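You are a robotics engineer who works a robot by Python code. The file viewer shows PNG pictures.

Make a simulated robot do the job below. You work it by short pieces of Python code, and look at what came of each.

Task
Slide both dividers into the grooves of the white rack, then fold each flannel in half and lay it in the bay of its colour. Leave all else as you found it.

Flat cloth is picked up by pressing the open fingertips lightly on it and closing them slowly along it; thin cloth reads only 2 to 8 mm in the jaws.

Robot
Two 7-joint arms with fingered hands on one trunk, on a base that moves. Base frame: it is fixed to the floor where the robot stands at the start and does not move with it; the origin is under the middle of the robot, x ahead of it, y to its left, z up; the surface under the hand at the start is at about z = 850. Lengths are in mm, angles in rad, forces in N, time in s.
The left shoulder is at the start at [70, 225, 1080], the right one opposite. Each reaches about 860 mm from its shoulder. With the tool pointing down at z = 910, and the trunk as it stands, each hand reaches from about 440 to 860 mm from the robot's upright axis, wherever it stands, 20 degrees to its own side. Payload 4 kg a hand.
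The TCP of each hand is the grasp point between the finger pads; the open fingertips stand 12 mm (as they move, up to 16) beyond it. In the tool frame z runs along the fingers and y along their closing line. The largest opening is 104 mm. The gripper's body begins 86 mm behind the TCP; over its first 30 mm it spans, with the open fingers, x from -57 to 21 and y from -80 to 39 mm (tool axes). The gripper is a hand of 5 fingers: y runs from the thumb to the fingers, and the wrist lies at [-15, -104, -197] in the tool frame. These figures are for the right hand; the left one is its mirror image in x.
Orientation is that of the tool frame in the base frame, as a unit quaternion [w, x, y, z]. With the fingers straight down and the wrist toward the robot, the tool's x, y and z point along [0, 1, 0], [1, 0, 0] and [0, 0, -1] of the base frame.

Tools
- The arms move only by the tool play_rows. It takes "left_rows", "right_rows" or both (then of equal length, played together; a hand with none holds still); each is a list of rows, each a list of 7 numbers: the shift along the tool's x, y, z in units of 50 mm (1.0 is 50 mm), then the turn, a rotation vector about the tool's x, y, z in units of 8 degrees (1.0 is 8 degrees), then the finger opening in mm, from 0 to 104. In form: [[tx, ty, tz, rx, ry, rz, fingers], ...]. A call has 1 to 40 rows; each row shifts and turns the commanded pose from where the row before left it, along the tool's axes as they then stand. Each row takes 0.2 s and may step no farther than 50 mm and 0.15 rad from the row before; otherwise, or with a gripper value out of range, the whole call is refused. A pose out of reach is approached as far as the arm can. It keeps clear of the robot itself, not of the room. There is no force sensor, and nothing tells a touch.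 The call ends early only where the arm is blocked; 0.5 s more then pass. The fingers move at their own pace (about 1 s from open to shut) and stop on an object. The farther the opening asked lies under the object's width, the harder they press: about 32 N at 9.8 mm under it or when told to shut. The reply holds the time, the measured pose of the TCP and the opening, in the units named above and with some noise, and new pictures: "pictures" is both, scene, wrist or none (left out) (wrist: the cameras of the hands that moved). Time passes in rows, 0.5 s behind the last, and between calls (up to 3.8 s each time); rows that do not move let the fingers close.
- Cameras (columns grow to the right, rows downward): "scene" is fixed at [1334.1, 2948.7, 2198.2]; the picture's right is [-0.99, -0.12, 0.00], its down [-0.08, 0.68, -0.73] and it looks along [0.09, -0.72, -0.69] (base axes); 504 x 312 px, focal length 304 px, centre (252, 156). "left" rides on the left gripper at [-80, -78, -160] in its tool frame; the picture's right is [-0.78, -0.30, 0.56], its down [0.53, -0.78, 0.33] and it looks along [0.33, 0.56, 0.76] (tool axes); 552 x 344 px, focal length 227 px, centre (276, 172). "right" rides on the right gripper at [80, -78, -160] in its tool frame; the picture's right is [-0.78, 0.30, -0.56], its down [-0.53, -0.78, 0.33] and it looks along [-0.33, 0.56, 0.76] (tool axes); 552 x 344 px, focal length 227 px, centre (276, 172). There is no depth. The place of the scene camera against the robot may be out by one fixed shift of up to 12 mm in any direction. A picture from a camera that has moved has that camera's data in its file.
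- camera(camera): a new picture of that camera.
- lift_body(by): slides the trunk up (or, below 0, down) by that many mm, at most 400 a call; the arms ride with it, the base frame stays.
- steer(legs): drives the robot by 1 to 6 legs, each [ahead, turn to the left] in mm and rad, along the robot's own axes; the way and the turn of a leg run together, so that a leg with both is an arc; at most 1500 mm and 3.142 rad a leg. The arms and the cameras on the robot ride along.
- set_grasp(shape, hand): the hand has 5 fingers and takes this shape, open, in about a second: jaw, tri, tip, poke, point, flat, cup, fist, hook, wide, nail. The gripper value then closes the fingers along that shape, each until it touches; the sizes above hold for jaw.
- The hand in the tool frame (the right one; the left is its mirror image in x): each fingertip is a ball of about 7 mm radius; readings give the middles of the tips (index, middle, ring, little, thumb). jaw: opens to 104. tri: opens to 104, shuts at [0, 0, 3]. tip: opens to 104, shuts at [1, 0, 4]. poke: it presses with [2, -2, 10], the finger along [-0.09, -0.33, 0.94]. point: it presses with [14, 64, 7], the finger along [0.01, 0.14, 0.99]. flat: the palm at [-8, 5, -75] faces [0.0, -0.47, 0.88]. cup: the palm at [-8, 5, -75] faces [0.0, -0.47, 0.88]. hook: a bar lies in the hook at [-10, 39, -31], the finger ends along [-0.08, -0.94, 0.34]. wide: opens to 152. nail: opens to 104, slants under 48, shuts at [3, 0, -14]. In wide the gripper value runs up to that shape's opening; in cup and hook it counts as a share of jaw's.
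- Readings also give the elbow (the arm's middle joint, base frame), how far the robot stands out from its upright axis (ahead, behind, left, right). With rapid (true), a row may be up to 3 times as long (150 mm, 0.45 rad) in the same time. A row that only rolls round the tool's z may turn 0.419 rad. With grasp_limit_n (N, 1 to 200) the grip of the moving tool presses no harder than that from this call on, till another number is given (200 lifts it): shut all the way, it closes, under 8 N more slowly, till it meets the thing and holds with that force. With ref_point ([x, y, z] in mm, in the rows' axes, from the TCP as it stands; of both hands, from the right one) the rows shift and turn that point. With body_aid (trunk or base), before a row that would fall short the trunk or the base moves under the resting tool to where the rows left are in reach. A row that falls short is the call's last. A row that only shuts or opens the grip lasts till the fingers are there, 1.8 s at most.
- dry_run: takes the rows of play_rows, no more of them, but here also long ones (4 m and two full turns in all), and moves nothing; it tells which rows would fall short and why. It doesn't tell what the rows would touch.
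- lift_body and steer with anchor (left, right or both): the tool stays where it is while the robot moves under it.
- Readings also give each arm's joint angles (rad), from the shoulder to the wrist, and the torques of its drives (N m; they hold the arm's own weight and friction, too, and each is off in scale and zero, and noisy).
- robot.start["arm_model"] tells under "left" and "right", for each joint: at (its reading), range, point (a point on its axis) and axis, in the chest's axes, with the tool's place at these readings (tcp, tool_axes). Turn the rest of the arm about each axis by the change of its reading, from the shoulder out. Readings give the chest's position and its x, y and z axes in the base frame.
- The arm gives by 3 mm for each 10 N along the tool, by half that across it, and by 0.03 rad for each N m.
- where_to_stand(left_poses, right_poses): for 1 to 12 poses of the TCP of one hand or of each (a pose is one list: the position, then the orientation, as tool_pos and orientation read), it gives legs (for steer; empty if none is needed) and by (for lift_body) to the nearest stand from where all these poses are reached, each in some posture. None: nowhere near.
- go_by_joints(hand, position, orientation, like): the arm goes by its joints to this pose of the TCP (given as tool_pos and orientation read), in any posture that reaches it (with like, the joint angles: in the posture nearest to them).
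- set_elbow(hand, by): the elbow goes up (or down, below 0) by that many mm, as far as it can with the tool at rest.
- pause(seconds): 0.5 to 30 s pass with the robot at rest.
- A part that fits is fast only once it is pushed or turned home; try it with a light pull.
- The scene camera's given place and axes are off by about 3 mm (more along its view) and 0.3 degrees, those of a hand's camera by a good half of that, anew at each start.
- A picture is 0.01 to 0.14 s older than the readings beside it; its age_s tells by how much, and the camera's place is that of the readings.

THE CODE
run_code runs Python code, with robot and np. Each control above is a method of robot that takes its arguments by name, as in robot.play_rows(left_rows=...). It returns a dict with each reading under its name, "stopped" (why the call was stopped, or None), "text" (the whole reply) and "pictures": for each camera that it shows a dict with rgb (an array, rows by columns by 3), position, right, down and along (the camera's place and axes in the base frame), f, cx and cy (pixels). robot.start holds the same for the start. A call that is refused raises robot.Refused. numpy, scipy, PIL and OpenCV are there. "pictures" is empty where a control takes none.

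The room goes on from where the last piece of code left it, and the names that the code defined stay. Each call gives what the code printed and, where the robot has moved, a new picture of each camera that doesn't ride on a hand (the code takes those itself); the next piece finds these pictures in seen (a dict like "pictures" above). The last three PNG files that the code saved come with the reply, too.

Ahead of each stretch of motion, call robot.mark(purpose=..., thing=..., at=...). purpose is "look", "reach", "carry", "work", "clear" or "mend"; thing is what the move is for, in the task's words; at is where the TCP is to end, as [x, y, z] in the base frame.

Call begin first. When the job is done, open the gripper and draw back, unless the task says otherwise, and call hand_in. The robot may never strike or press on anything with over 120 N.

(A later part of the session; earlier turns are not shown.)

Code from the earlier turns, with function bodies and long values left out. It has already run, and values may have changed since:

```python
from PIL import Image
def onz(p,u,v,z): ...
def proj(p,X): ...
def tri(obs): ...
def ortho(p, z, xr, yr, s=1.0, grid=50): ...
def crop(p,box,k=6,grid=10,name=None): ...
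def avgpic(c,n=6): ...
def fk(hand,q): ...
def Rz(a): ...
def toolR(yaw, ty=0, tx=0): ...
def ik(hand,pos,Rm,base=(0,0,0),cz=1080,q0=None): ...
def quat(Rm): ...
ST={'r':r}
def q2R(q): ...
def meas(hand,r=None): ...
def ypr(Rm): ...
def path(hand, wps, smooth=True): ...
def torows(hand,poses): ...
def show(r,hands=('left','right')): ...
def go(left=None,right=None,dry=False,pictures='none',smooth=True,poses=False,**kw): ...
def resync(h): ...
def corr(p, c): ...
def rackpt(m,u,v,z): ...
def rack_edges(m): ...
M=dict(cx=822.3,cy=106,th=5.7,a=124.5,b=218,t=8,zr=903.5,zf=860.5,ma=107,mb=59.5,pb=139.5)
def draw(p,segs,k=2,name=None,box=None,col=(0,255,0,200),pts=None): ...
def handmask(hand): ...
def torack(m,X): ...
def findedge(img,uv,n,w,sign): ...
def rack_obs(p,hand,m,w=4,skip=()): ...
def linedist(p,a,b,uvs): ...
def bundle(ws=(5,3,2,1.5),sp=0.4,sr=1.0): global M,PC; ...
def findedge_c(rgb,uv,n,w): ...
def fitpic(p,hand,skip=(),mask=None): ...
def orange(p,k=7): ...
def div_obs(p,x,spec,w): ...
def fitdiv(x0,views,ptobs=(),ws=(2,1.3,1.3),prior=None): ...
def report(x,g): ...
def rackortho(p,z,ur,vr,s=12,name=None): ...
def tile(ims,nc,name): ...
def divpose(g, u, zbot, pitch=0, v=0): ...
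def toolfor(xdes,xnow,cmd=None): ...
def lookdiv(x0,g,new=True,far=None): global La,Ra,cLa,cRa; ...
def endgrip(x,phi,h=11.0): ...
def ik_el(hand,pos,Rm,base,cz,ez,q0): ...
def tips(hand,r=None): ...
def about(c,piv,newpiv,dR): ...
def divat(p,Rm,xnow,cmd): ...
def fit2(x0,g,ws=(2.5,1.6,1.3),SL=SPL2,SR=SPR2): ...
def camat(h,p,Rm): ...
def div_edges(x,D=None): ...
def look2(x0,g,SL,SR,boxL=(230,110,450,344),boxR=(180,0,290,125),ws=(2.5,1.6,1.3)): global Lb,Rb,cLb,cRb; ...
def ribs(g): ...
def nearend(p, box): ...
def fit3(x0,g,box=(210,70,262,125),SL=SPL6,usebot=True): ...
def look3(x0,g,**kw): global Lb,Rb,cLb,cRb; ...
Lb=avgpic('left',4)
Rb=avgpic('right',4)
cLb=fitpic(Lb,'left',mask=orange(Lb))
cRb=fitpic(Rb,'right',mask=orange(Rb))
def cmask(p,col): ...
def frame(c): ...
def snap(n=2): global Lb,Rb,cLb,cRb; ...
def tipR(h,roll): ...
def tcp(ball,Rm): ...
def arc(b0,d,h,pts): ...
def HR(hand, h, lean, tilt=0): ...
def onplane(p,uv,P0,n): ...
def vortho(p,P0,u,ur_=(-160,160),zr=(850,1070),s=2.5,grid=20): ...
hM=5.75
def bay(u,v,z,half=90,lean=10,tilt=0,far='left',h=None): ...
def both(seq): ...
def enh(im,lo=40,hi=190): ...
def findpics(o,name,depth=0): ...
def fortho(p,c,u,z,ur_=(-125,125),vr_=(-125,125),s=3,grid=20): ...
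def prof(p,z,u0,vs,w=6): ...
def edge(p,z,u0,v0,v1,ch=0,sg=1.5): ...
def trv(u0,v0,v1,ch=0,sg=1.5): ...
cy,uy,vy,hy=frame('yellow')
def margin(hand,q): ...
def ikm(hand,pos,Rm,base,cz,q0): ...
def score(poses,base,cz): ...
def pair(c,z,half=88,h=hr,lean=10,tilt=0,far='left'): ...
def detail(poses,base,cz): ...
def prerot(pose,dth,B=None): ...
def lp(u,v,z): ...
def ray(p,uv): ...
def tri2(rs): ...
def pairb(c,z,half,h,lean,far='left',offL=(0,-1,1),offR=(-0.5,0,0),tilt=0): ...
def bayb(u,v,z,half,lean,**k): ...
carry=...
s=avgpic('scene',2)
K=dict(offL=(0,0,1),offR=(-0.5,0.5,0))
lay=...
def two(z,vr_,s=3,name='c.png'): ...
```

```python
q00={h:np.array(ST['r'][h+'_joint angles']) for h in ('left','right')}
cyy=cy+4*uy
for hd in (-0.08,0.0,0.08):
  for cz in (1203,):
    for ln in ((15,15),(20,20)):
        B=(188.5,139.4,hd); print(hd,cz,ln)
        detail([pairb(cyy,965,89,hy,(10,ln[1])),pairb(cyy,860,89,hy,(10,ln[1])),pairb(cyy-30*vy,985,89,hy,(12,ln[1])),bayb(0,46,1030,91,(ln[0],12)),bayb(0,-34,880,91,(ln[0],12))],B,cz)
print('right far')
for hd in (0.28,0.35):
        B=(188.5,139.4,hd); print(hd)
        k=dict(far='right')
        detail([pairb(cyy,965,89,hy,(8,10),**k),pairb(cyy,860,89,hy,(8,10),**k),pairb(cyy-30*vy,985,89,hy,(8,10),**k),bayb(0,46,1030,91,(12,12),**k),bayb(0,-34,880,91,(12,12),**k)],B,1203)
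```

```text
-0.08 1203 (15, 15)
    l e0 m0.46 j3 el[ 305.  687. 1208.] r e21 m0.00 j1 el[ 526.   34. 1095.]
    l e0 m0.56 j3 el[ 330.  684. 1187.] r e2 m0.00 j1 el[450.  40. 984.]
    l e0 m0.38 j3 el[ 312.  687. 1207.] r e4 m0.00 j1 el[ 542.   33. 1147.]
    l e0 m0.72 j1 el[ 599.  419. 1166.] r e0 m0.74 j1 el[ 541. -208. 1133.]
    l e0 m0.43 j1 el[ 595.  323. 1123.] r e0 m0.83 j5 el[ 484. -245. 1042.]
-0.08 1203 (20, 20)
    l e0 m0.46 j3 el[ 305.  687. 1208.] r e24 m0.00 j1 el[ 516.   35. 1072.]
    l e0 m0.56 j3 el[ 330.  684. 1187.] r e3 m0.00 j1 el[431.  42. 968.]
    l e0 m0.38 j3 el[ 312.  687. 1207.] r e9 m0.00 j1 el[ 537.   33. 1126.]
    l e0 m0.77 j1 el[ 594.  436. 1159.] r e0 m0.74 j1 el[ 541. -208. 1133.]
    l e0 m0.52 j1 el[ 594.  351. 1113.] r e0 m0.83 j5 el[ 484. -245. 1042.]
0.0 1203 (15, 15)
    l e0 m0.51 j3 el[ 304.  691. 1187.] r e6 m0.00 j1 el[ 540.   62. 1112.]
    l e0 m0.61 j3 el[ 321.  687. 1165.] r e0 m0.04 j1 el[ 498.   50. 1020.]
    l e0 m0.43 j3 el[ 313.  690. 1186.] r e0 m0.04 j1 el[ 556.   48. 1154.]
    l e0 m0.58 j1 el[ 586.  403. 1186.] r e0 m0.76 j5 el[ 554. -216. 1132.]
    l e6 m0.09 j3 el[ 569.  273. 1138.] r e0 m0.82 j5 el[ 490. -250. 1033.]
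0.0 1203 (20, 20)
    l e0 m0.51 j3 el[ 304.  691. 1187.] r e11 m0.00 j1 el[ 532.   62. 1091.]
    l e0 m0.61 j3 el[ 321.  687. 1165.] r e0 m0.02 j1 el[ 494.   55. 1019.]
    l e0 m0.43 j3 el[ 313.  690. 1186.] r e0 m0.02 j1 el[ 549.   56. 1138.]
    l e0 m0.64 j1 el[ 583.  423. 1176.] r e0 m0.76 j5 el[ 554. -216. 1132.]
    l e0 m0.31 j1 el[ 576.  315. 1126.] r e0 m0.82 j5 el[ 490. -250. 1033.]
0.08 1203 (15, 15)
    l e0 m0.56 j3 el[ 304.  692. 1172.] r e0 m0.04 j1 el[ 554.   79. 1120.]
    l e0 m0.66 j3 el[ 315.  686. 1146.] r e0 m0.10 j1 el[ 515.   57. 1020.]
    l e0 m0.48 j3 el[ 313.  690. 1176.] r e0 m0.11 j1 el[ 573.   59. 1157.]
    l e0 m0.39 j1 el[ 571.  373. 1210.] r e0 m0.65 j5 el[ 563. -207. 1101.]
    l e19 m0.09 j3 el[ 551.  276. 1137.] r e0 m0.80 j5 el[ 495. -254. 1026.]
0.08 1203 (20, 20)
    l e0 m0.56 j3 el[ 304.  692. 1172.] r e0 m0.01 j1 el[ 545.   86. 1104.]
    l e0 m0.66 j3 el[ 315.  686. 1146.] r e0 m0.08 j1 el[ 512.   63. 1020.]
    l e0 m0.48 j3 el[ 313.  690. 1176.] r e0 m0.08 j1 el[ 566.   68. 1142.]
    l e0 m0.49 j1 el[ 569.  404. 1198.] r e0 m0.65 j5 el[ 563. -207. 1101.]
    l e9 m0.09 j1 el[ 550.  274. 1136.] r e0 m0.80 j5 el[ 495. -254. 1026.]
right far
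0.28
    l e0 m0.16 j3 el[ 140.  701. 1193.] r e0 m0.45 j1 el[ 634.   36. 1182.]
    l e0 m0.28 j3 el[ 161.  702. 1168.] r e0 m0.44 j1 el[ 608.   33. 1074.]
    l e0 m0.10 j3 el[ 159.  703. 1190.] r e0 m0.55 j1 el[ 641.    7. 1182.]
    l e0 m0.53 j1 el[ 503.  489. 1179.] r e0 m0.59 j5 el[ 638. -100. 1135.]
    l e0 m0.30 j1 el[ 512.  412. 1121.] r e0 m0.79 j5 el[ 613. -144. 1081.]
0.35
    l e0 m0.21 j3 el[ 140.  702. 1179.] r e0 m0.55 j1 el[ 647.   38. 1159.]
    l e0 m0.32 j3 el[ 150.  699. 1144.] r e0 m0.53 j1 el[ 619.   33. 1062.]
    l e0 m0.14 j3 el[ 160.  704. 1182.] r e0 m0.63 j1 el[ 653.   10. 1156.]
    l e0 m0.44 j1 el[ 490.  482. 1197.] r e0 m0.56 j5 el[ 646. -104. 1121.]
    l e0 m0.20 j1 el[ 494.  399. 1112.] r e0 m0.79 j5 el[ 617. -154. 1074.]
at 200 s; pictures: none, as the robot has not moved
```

```python
RLc=HR('left',hM,14)
def lp(u,v,z): return tcp(rackpt(M,u,v,z)+[0.5,0,1],RLc)
Lw=[(lp(84,-119,950),RLc,20,2),(lp(52,-133,895),RLc,0,4),(lp(50,-134,874),RLc,0,3),(lp(50,-134,874),RLc,0,1),(lp(46,-155,874),RLc,0,5)]
RRc=HR('right',hM-10,10)
Rw=[(tcp(rackpt(M,-195,-70,975),RRc),RRc,56,6)]
rr=go(left=Lw,right=Rw,dry=True)
if 'every row' in rr['text']:
    robot.mark(purpose='work',thing='blue flannel',at=[float(x) for x in Lw[-1][0].round()])
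    r=go(left=Lw,right=Rw)
    print([torack(M,t).round(1) for t in tips('left')[[0,4]]])
    snap(3)
    two(866,(-225,-60))
```

```text
every row is in reach
left fingertips at the last pose, as now bent (base frame): [[888.0, -70.0, 874.0], [882.0, -39.0, 925.0], [895.0, -34.0, 938.0], [904.0, -32.0, 946.0], [883.0, -15.0, 874.0]]
right fingertips at the last pose, as now bent (base frame): [[638.0, 45.0, 974.0], [636.0, 14.0, 1025.0], [650.0, 9.0, 1036.0], [660.0, 7.0, 1044.0], [634.0, -10.0, 974.0]]
t 203.2 stopped None
left [883.4 -44.6 877.6] [-84.27  13.89  -0.58] grip 0.1 err [-0.74 -2.03 -0.8 ] q [1.223, 0.271, -1.279, 0.895, 1.403, -0.841, -0.719] tq [19.08, -0.23, 5.71, 3.03, -0.04, 0.75, 0.02] elbow [640.6, 293.0, 1097.2]
right [636.1  17.7 979. ] [ 85.55 -10.19  -0.86] grip 56.5 err [ 0.53 -0.18  0.55] q [1.194, 0.459, -1.189, 1.805, 1.522, -1.203, -0.66] tq [12.43, 1.93, 6.85, 2.07, 0.6, 0.57, 0.25] elbow [407.5, -312.6, 1095.0]
[array([  41.9, -157.2,  874.2]), array([  48.1, -150.5,  875.4])]
at 203 s; pictures: scene, a.png, b.png, c.png
```

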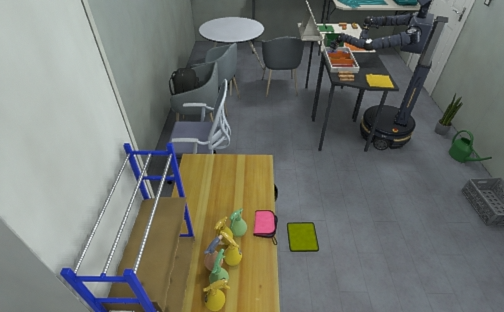

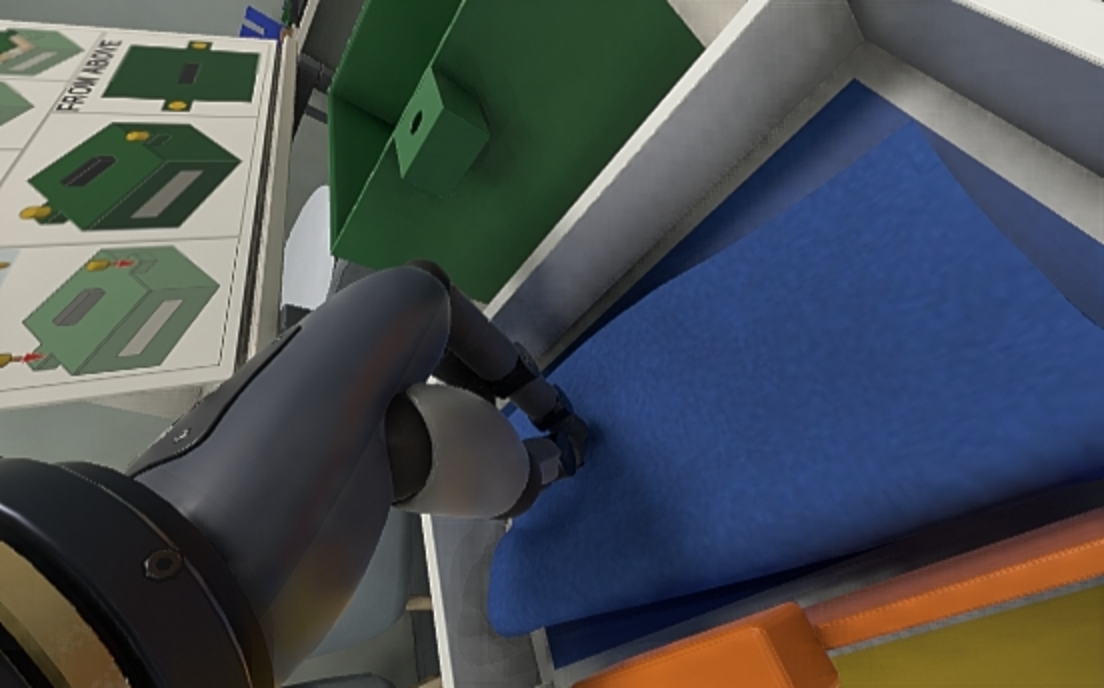

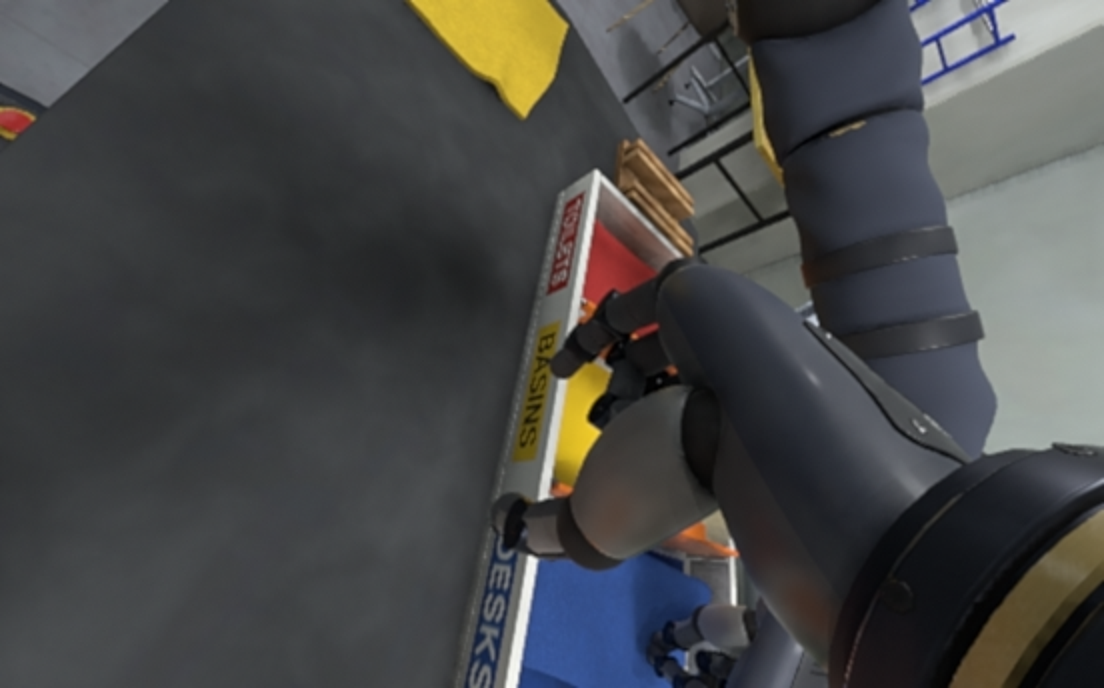

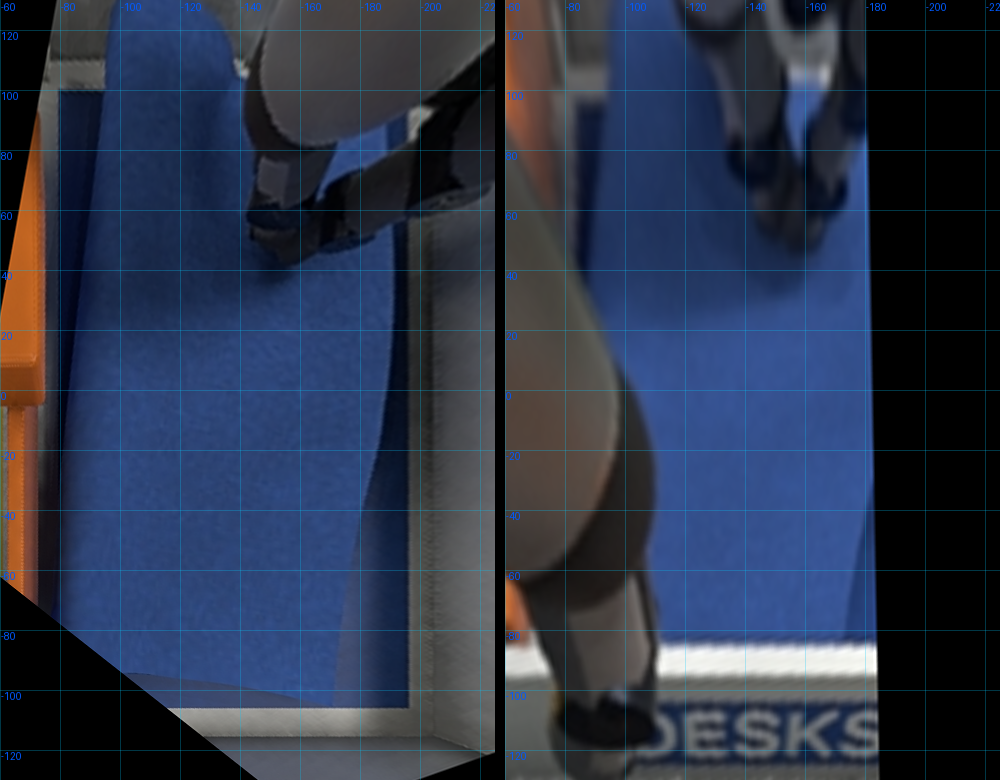

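```python
L_a,R_a=cLb,cRb
robot.mark(purpose='clear',thing='blue flannel',at=[float(x) for x in lp(50,-125,970).round()])
r=go(left=[(lp(46,-154,895),RLc,0,2),(lp(50,-125,970),RLc,40,4)])
snap(4)
two(866,(-225,-60))
```

```text
t 205.0 stopped None
left [884.  -12.8 976.1] [-84.27  13.89  -0.58] grip 39.4 err [-1.11 -0.48  1.7 ] q [1.354, 0.408, -1.262, 1.098, 1.438, -0.993, -0.613] tq [19.94, -0.28, 7.09, 1.75, 0.04, 0.61, -0.08] elbow [652.8, 334.9, 1145.2]
at 205 s; pictures: scene, a.png, b.png, c.png
```

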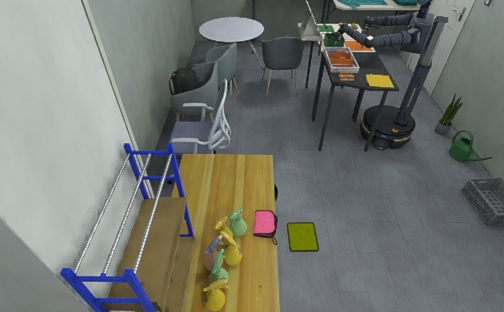

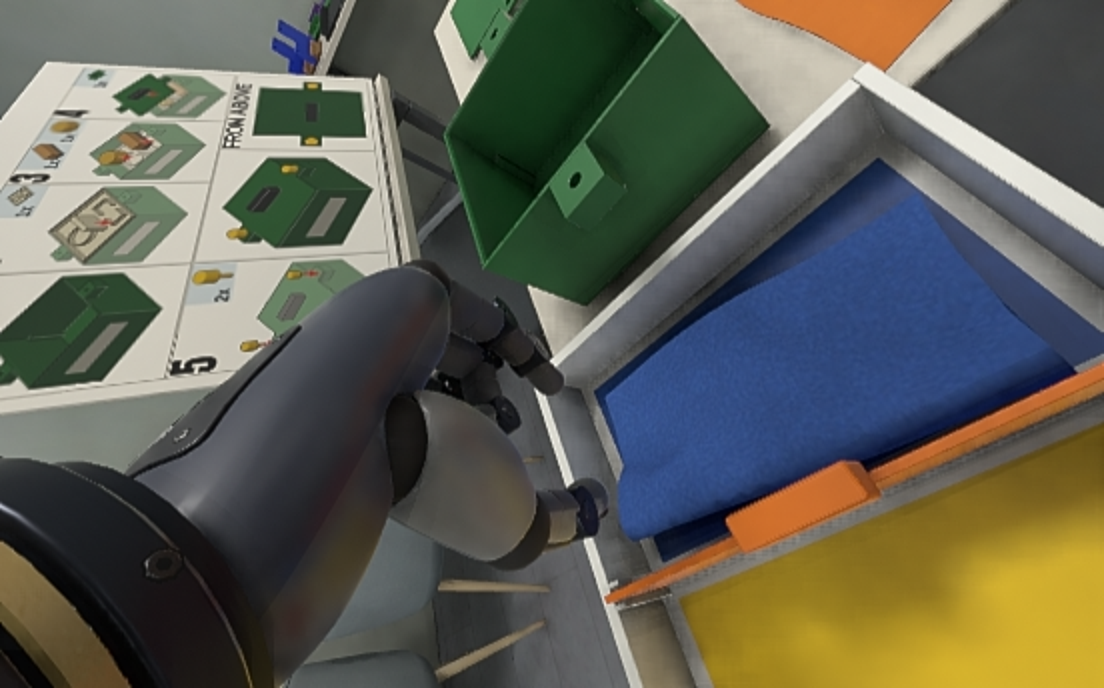

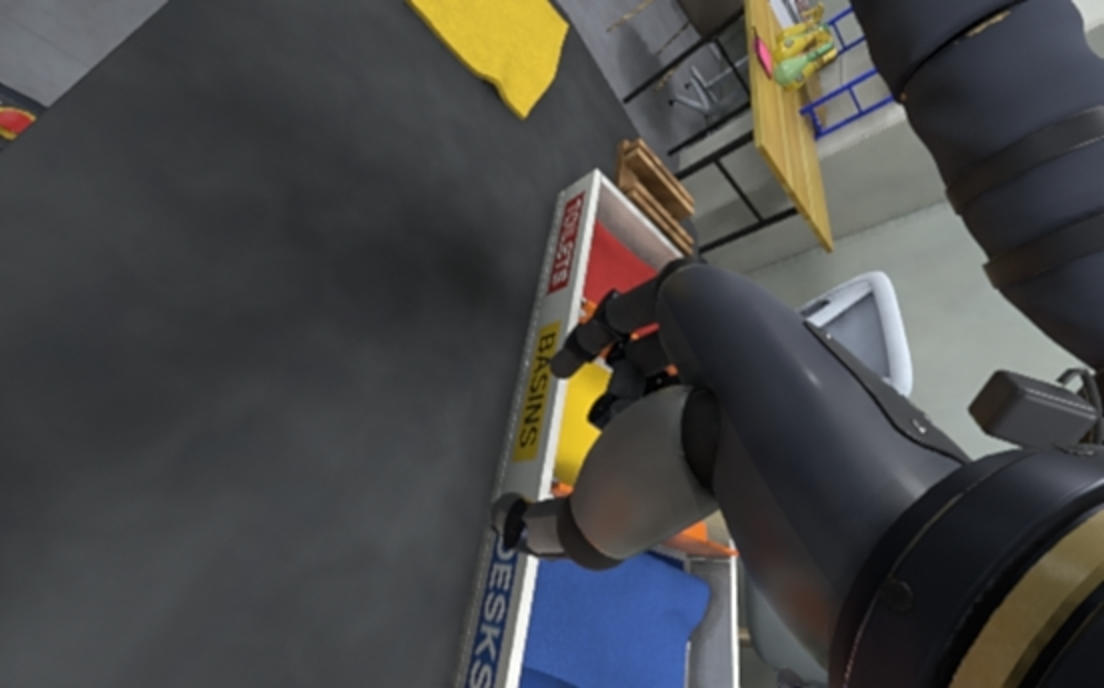

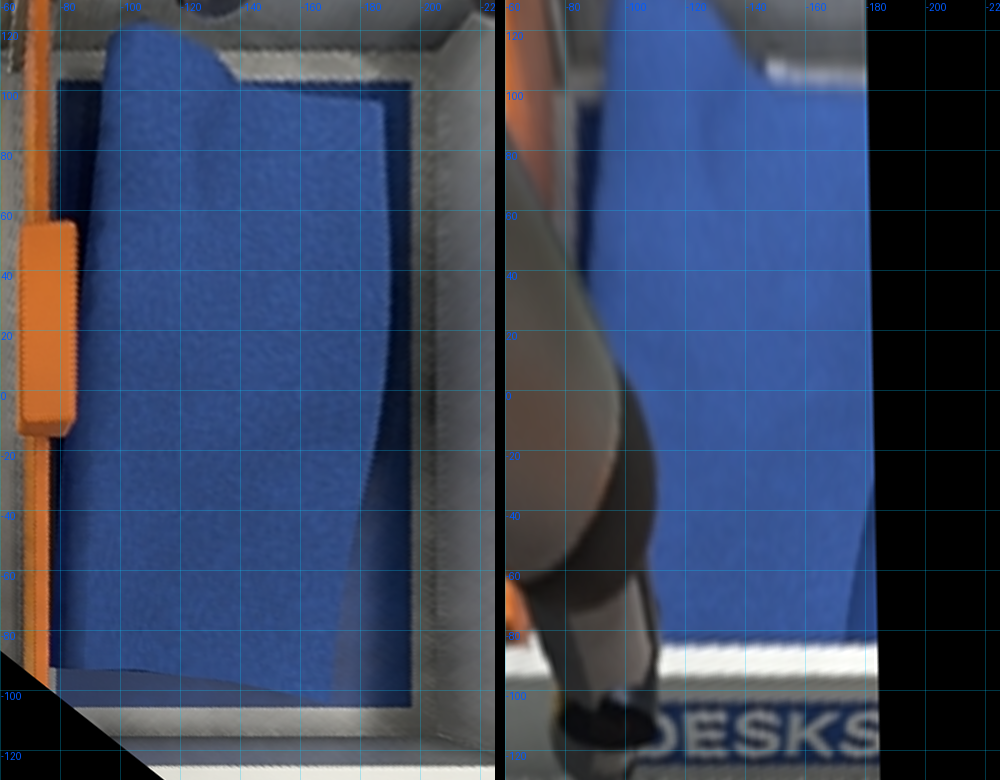

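```python
print(cLb['position'],torack(M,cLb['position']),torack(M,cRb['position']))
for a,b in (((621,520),(709,592)),((619,495),(707,610)),((624,468),(690,640))):
    X,e=tri2([ray(cLb,np.array(a)/2),ray(cRb,np.array(b)/2)]); print(torack(M,X),e)
for a,b in (((621,520),(489,605)),((619,495),(493,555))):
    X,e=tri2([ray(cLb,np.array(a)/2),ray(L_a,np.array(b)/2)]); print(torack(M,X),e)
crop(Lb,(280,170,400,300),k=7,grid=0,name='a.png'); crop(Rb,(260,260,380,344),k=8,grid=0,name='b.png')
```

```text
[ 764.09   53.2  1108.67] [ -64.19  -47.68 1108.67] [-316.3  -131.64 1121.12]
[ 105.71 -106.21  886.  ] [0.2, 0.2]
[ 101.32 -119.84  886.  ] [1.1, 1.1]
[ 107.07 -142.53  864.  ] [4.0, 4.0]
[ 105.71 -106.21  887.  ] [1.2, 1.2]
[ 105.89 -124.32  879.  ] [3.2, 3.2]
at 205 s; pictures: a.png, b.png
```

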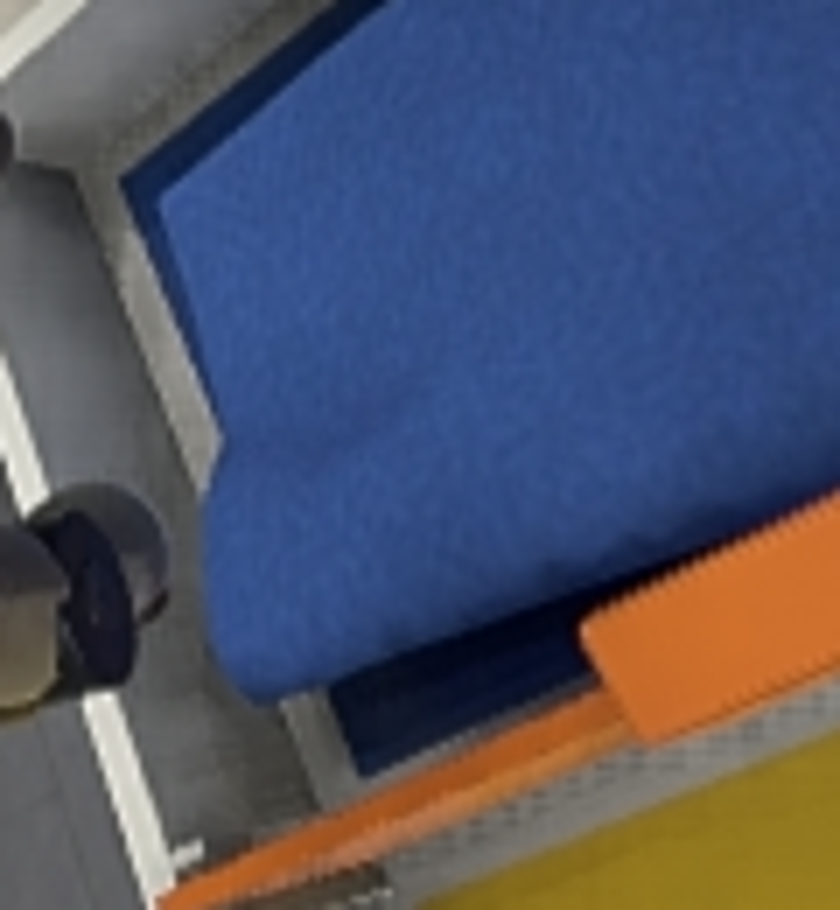

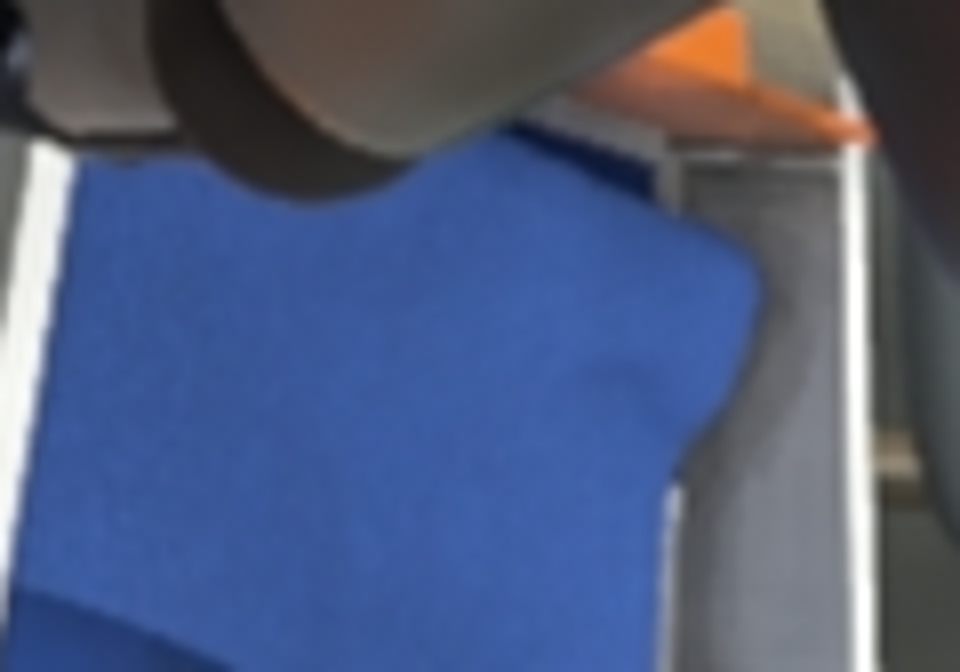

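```python
robot.mark(purpose='reach',thing='yellow flannel',at=[605,449,863])
r=robot.steer(legs=[[0,0.63]]); ST['r']=r; resync('left'); resync('right'); print(r['text'])
snap(3)
hov=pairb(cy+4*uy,935,89,hy,(10,10))
rr=go(**both([(hov,56,9)]),dry=True)
```

```text
clock: 207.6
left_tool_pos: [839.4, 429.2, 975.5]
left_orientation: [-0.038, 0.927, 0.355, 0.115]
left_grip_width: 39.8
left_shape: tip
left_fingertips: [[1.3, 26.7, 3.9], [9.6, -3.5, -46.4], [25.3, -6.8, -54.3], [36.5, -9.1, -62.4], [-0.6, -28.4, 2.9]]
left_joint angles: [1.353, 0.408, -1.258, 1.096, 1.438, -0.993, -0.613]
left_joint torques: [19.87, -0.31, 7.24, 1.97, 0.07, 0.62, -0.08]
left_elbow: [444.4, 572.1, 1142.6]
right_tool_pos: [620.5, 305.5, 978.3]
right_orientation: [0.083, -0.274, 0.958, 0.031]
right_grip_width: 56.5
right_shape: tip
right_fingertips: [[-0.3, 34.7, 4.4], [-8.5, -3.0, -46.8], [-24.8, -7.1, -54.7], [-36.9, -6.9, -62.2], [-0.7, -36.1, 2.6]]
right_joint angles: [1.19, 0.459, -1.19, 1.805, 1.52, -1.201, -0.661]
right_joint torques: [12.64, 2.26, 6.82, 2.16, 0.53, 0.49, 0.28]
right_elbow: [631.6, -93.6, 1096.7]
trunk travel left (down, up): [-698.0, 242.0]
robot x, y, heading: [188.3, 140.6, 0.294]
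stands out: [756.0, 270.0, 416.0, 425.0]
chest position: [187.4, 139.1, 1202.7]
chest axes: [[0.9562, 0.2926, -0.0002], [-0.2926, 0.9562, -0.0003], [0.0001, 0.0004, 1.0]]
every row is in reach
left fingertips at the last pose, as now bent (base frame): [[605.0, 420.0, 935.0], [605.0, 452.0, 986.0], [619.0, 456.0, 997.0], [629.0, 458.0, 1005.0], [605.0, 475.0, 935.0]]
right fingertips at the last pose, as now bent (base frame): [[426.0, 482.0, 935.0], [427.0, 443.0, 986.0], [441.0, 439.0, 997.0], [451.0, 438.0, 1005.0], [427.0, 411.0, 935.0]]
at 208 s; pictures: scene, a.png, b.png
```

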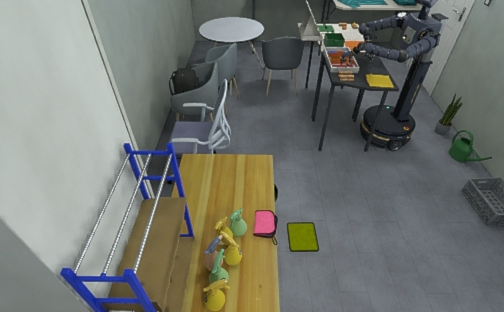

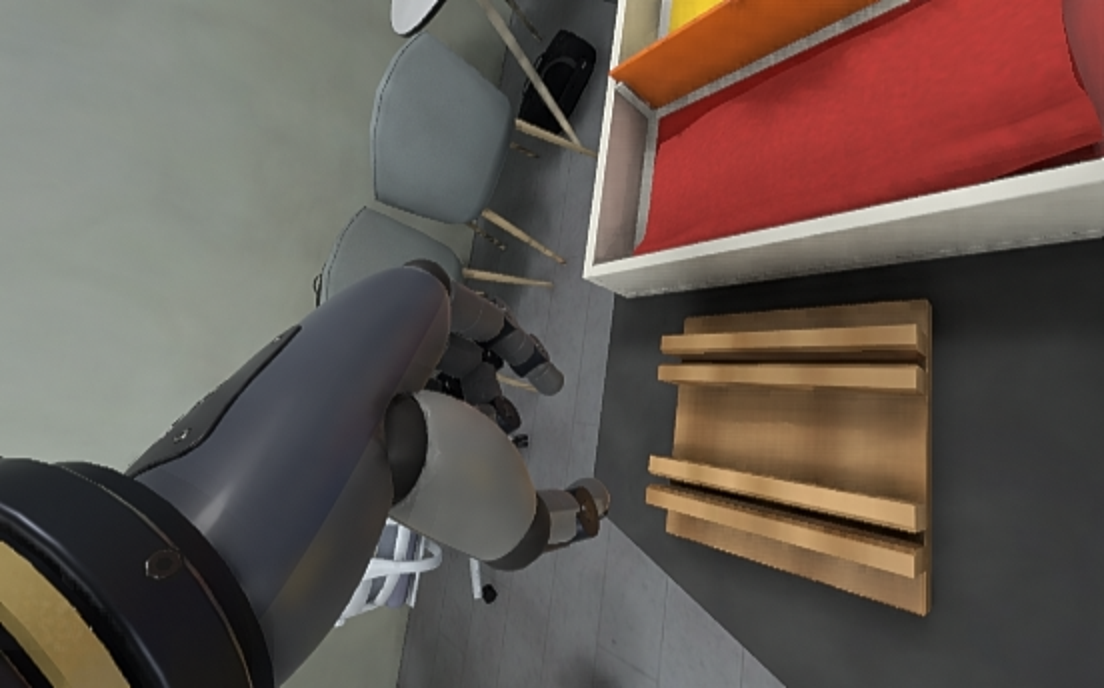

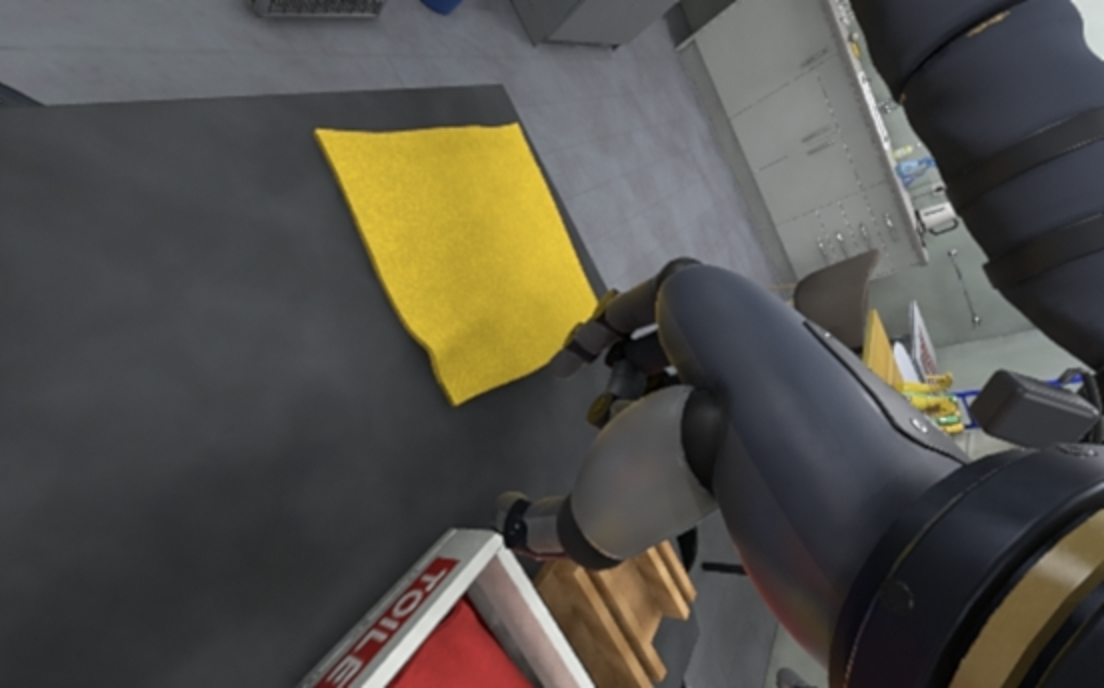

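```python
BASE=(188,139.8,0.296)
R_y=cRb
r=go(**both([(hov,56,9)]))
snap(4)
def twof(c,u,z=857,s=2.4,name='c.png'):
    a=fortho(cLb,c,u,z,s=s); b=fortho(cRb,c,u,z,s=s)
    im=Image.new('RGB',(a.width*2+10,a.height)); im.paste(a,(0,0)); im.paste(b,(a.width+10,0)); im.save(name)
twof(cy,uy)
for h in ('left','right'): print(h,[np.round([(t-cy)@uy,(t-cy)@vy,t[2]],1) for t in tips(h)[[0,4]]])
```

```text
t 209.9 stopped None
left [605.3 449.2 938.3] [-89.13   9.98  -0.77] grip 55.8 err [ 1.42  0.5  -1.15] q [1.101, 0.937, -1.152, 1.758, 1.85, -1.227, -1.236] tq [13.86, 2.94, 7.15, 1.65, 0.43, 0.26, 0.01] elbow [298.1, 676.0, 1117.1]
right [425.5 446.4 938.4] [90.29 -9.87 -0.67] grip 56.5 err [ 0.1  -0.74 -0.05] q [1.166, -0.138, -1.525, 1.88, 0.682, -1.356, 0.63] tq [8.97, -0.99, 6.84, 2.11, -0.13, 0.36, 0.25] elbow [587.9, 93.7, 1076.0]
left [array([ 94.1, -35.7, 934.9]), array([ 93.3,  35.8, 934.9])]
right [array([-84.7,  34. , 934.5]), array([-85.1, -36.9, 935.5])]
at 210 s; pictures: scene, a.png, b.png, c.png
```

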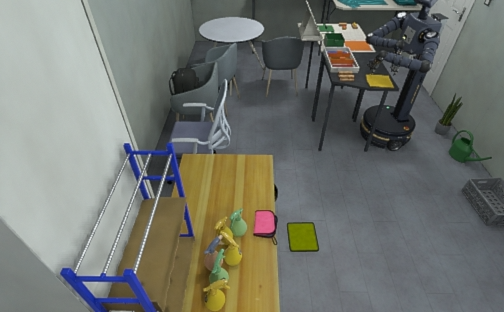

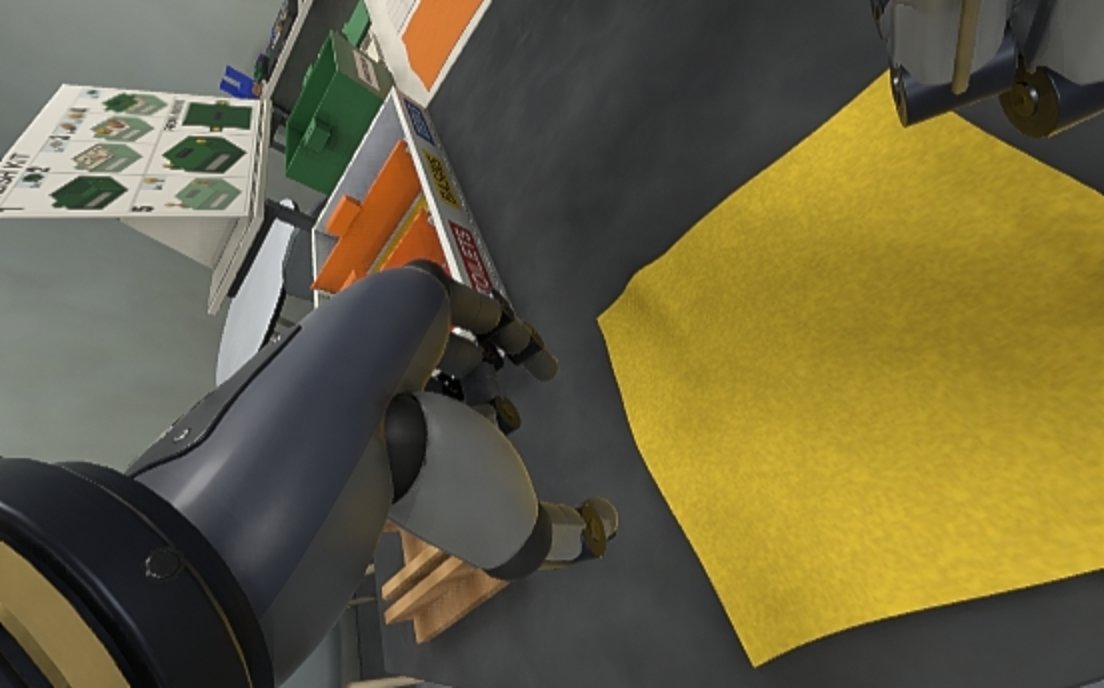

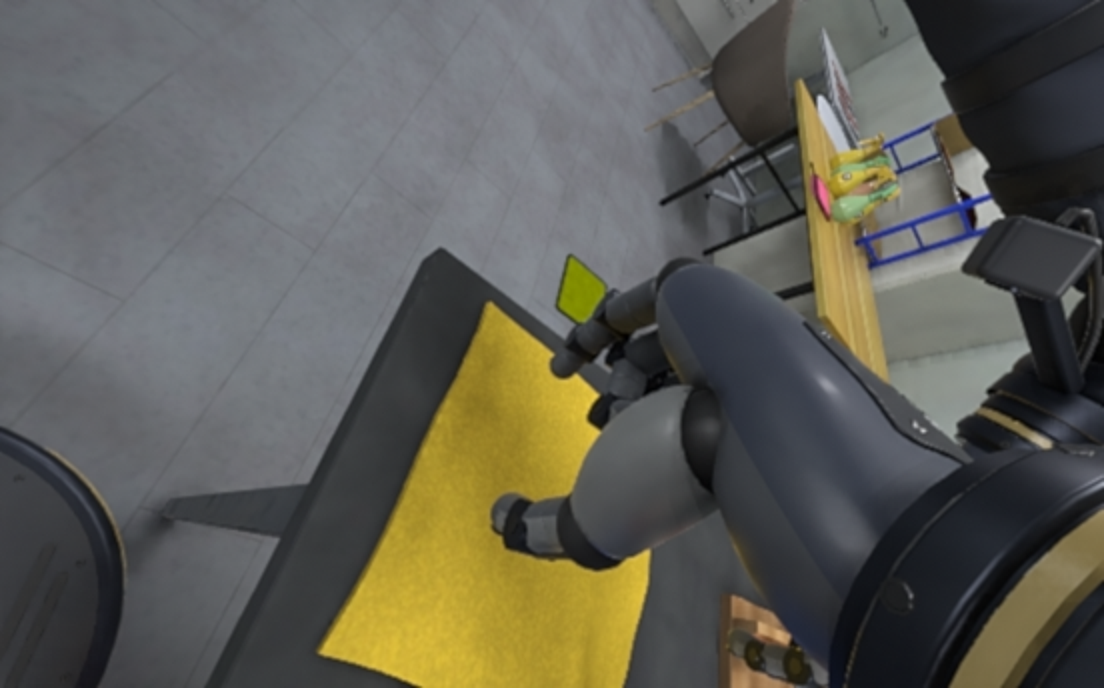

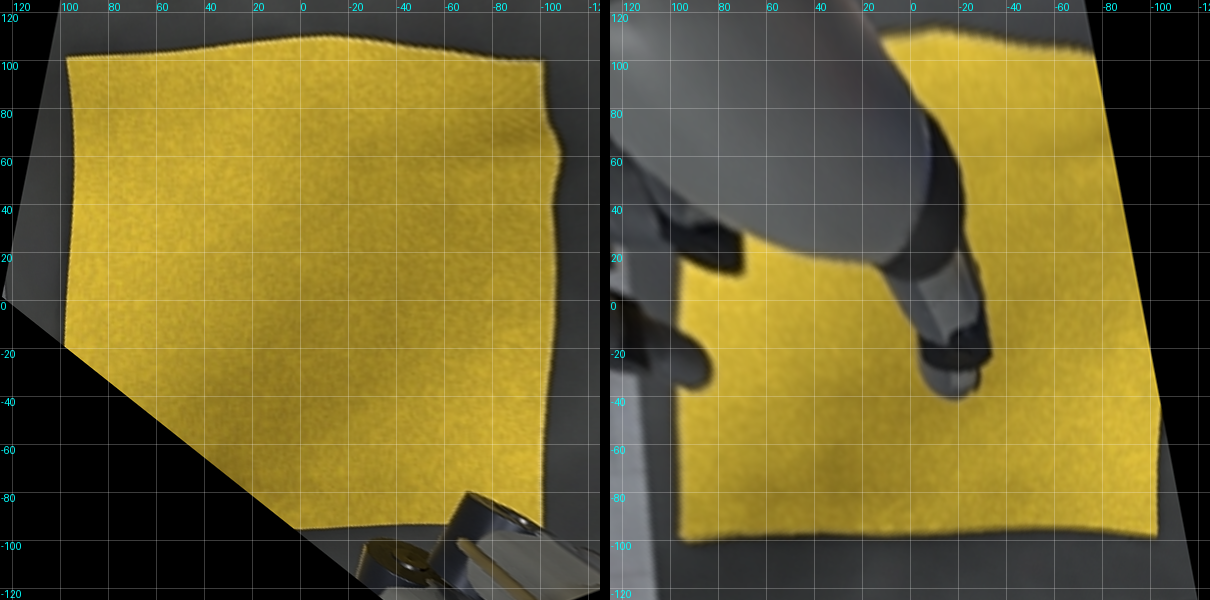

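```python
RLp=HR('left',hy,10); RRp=HR('right',hy,10)
bL=cy+95*uy+5*vy+np.array([-1,-0.5,0]); bR=cy-85.5*uy+7*vy+np.array([0,0.7,0])
Lw=[(tcp(bL+[0,0,880],RLp),RLp,56,3),(tcp(bL+[0,0,868],RLp),RLp,56,2),(tcp(bL+[0,0,861.2],RLp),RLp,56,3),(None,None,0,10),(None,None,0,1)]
Rw=[(tcp(bR+[0,0,880],RRp),RRp,56,3),(tcp(bR+[0,0,868],RRp),RRp,56,2),(tcp(bR+[0,0,860.3],RRp),RRp,56,3),(None,None,0,10),(None,None,0,1)]
rr=go(left=Lw,right=Rw,dry=True)
if 'every row' in rr['text']:
    robot.mark(purpose='reach',thing='yellow flannel',at=[float(x) for x in Lw[2][0].round()])
    r=go(left=Lw,right=Rw,grasp_limit_n=15)
    for h in ('left','right'): print(h,[np.round([(t-cy)@uy,(t-cy)@vy,t[2]],1) for t in tips(h)[[0,4]]])
    snap(2); twof(cy,uy)
```

```text
every row is in reach
left fingertips at the last pose, as now bent (base frame): [[606.0, 418.0, 860.0], [606.0, 458.0, 911.0], [620.0, 461.0, 922.0], [630.0, 463.0, 931.0], [605.0, 489.0, 860.0]]
right fingertips at the last pose, as now bent (base frame): [[426.0, 490.0, 860.0], [427.0, 451.0, 911.0], [441.0, 447.0, 922.0], [451.0, 446.0, 931.0], [427.0, 419.0, 860.0]]
t 216.1 stopped None
left [604.9 453.6 864.6] [-89.01   9.98  -0.78] grip 11.0 err [ 0.09 -0.63 -0.05] q [0.988, 0.906, -1.204, 1.665, 1.805, -1.122, -1.363] tq [12.38, 3.47, 6.66, 2.06, 0.2, 0.15, -0.05] elbow [293.7, 663.7, 1088.2]
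right [424.6 454.3 864.1] [90.39 -9.87 -0.77] grip 9.8 err [-0.7  -0.54  0.35] q [1.002, -0.122, -1.609, 1.768, 0.525, -1.241, 0.572] tq [8.49, -2.63, 5.99, 3.41, -0.23, 0.18, 0.25] elbow [564.2, 82.4, 1026.1]
left [array([ 92.1,  -5.4, 861.7]), array([ 92.7,  11.4, 863.4])]
right [array([-86.7,  16.1, 860.7]), array([-88.1,   0.4, 862.6])]
at 218 s; pictures: scene, a.png, b.png, c.png
```

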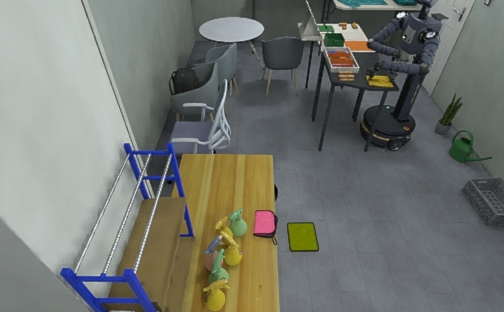

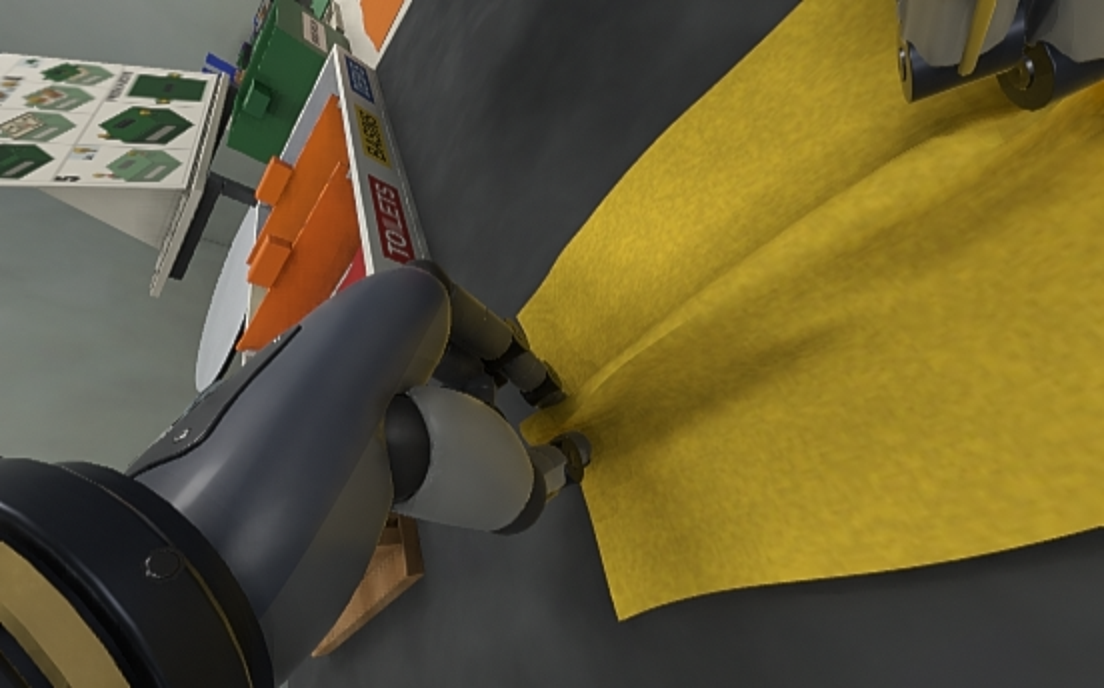

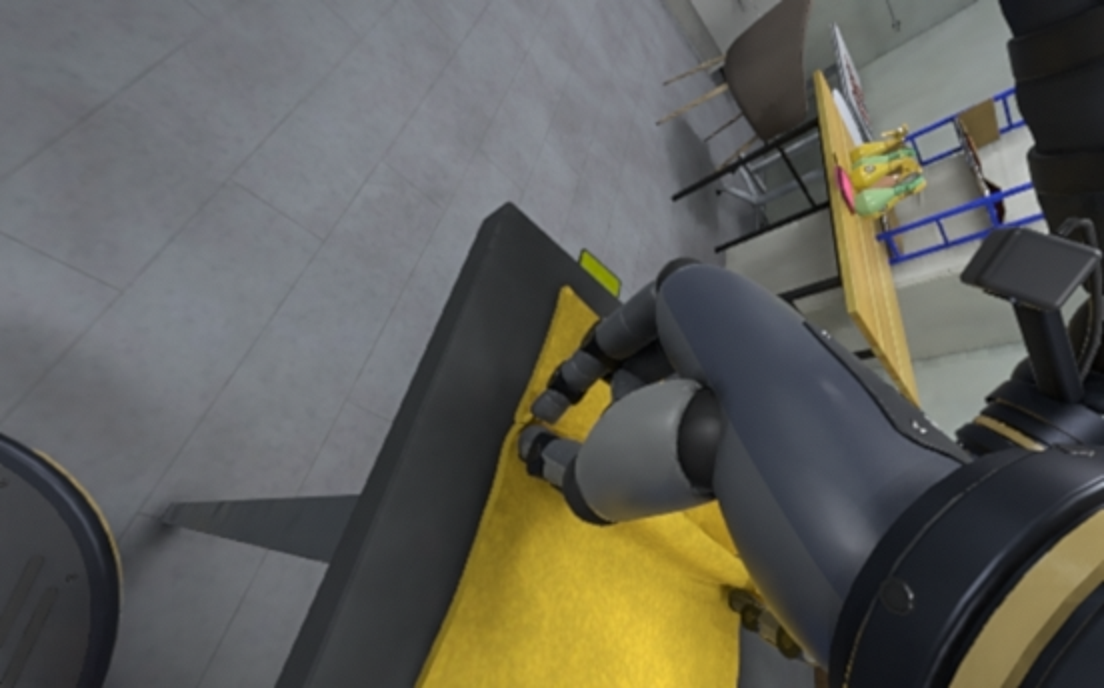

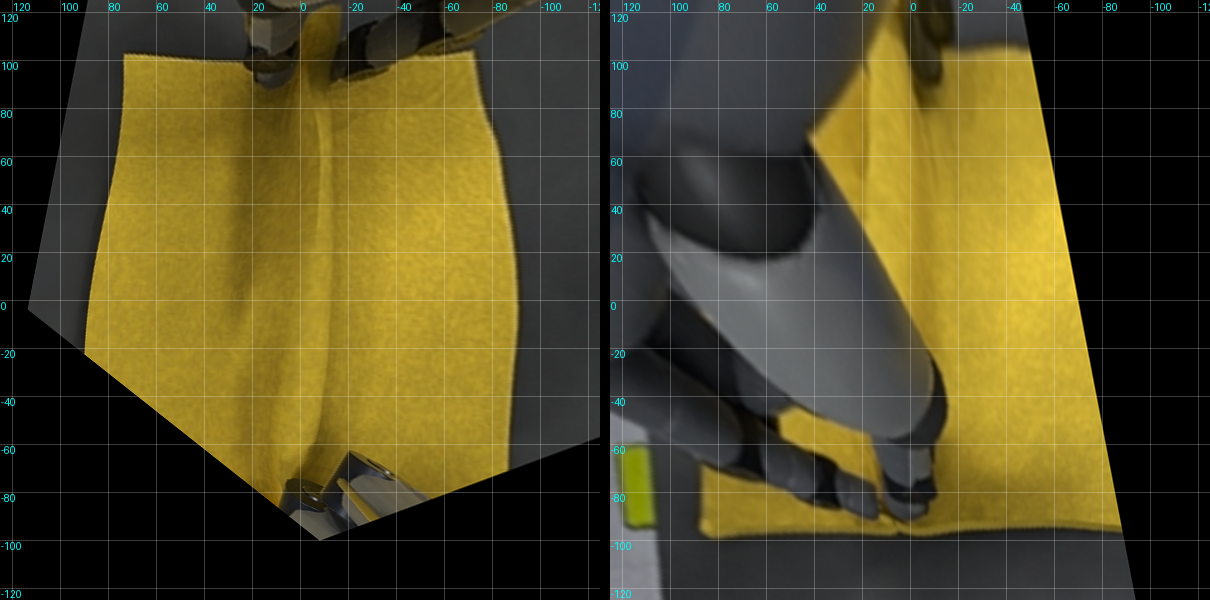

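```python
c0=(bL+bR)/2; h0=np.linalg.norm(bL-bR)/2; print(c0,h0)
K0=dict(offL=(0,0,0.5),offR=(0,0,0))
robot.mark(purpose='carry',thing='yellow flannel',at=[float(x) for x in bayb(0,-18,880,90,(12,10))[0][0].round()])
r=go(**both([(pairb(c0,880,h0-0.5,hy,(10,10),**K0),0,2),(pairb(c0-5*vy,925,h0-0.5,hy,(10,10),**K0),0,3)]))
for h in ('left','right'): print(h,[np.round([(t-cy)@uy,(t-cy)@vy,t[2]],1) for t in tips(h)[[0,4]]])
snap(2)
```

```text
[515.67 454.54   0.  ] 89.75589517502844
t 220.2 stopped None
left [603.2 448.5 926.9] [-89.01   9.98  -0.78] grip 11.2 err [-1.17 -2.31 -2.05] q [1.073, 0.935, -1.154, 1.752, 1.836, -1.21, -1.25] tq [12.9, 3.12, 7.44, 1.86, 0.45, 0.37, -0.09] elbow [295.1, 674.7, 1113.4]
right [425.9 447.8 928.7] [90.39 -9.87 -0.77] grip 9.7 err [ 0.02 -0.45  0.25] q [1.121, -0.136, -1.522, 1.864, 0.649, -1.354, 0.599] tq [9.78, -0.62, 7.15, 2.54, -0.14, 0.35, 0.24] elbow [581.5, 92.9, 1062.6]
left [array([ 90.3, -10.5, 924. ]), array([ 91.5,   7. , 924.1])]
right [array([-85.5,   9.6, 925.3]), array([-86.9,  -6.2, 927.2])]
at 222 s; pictures: scene, a.png, b.png
```

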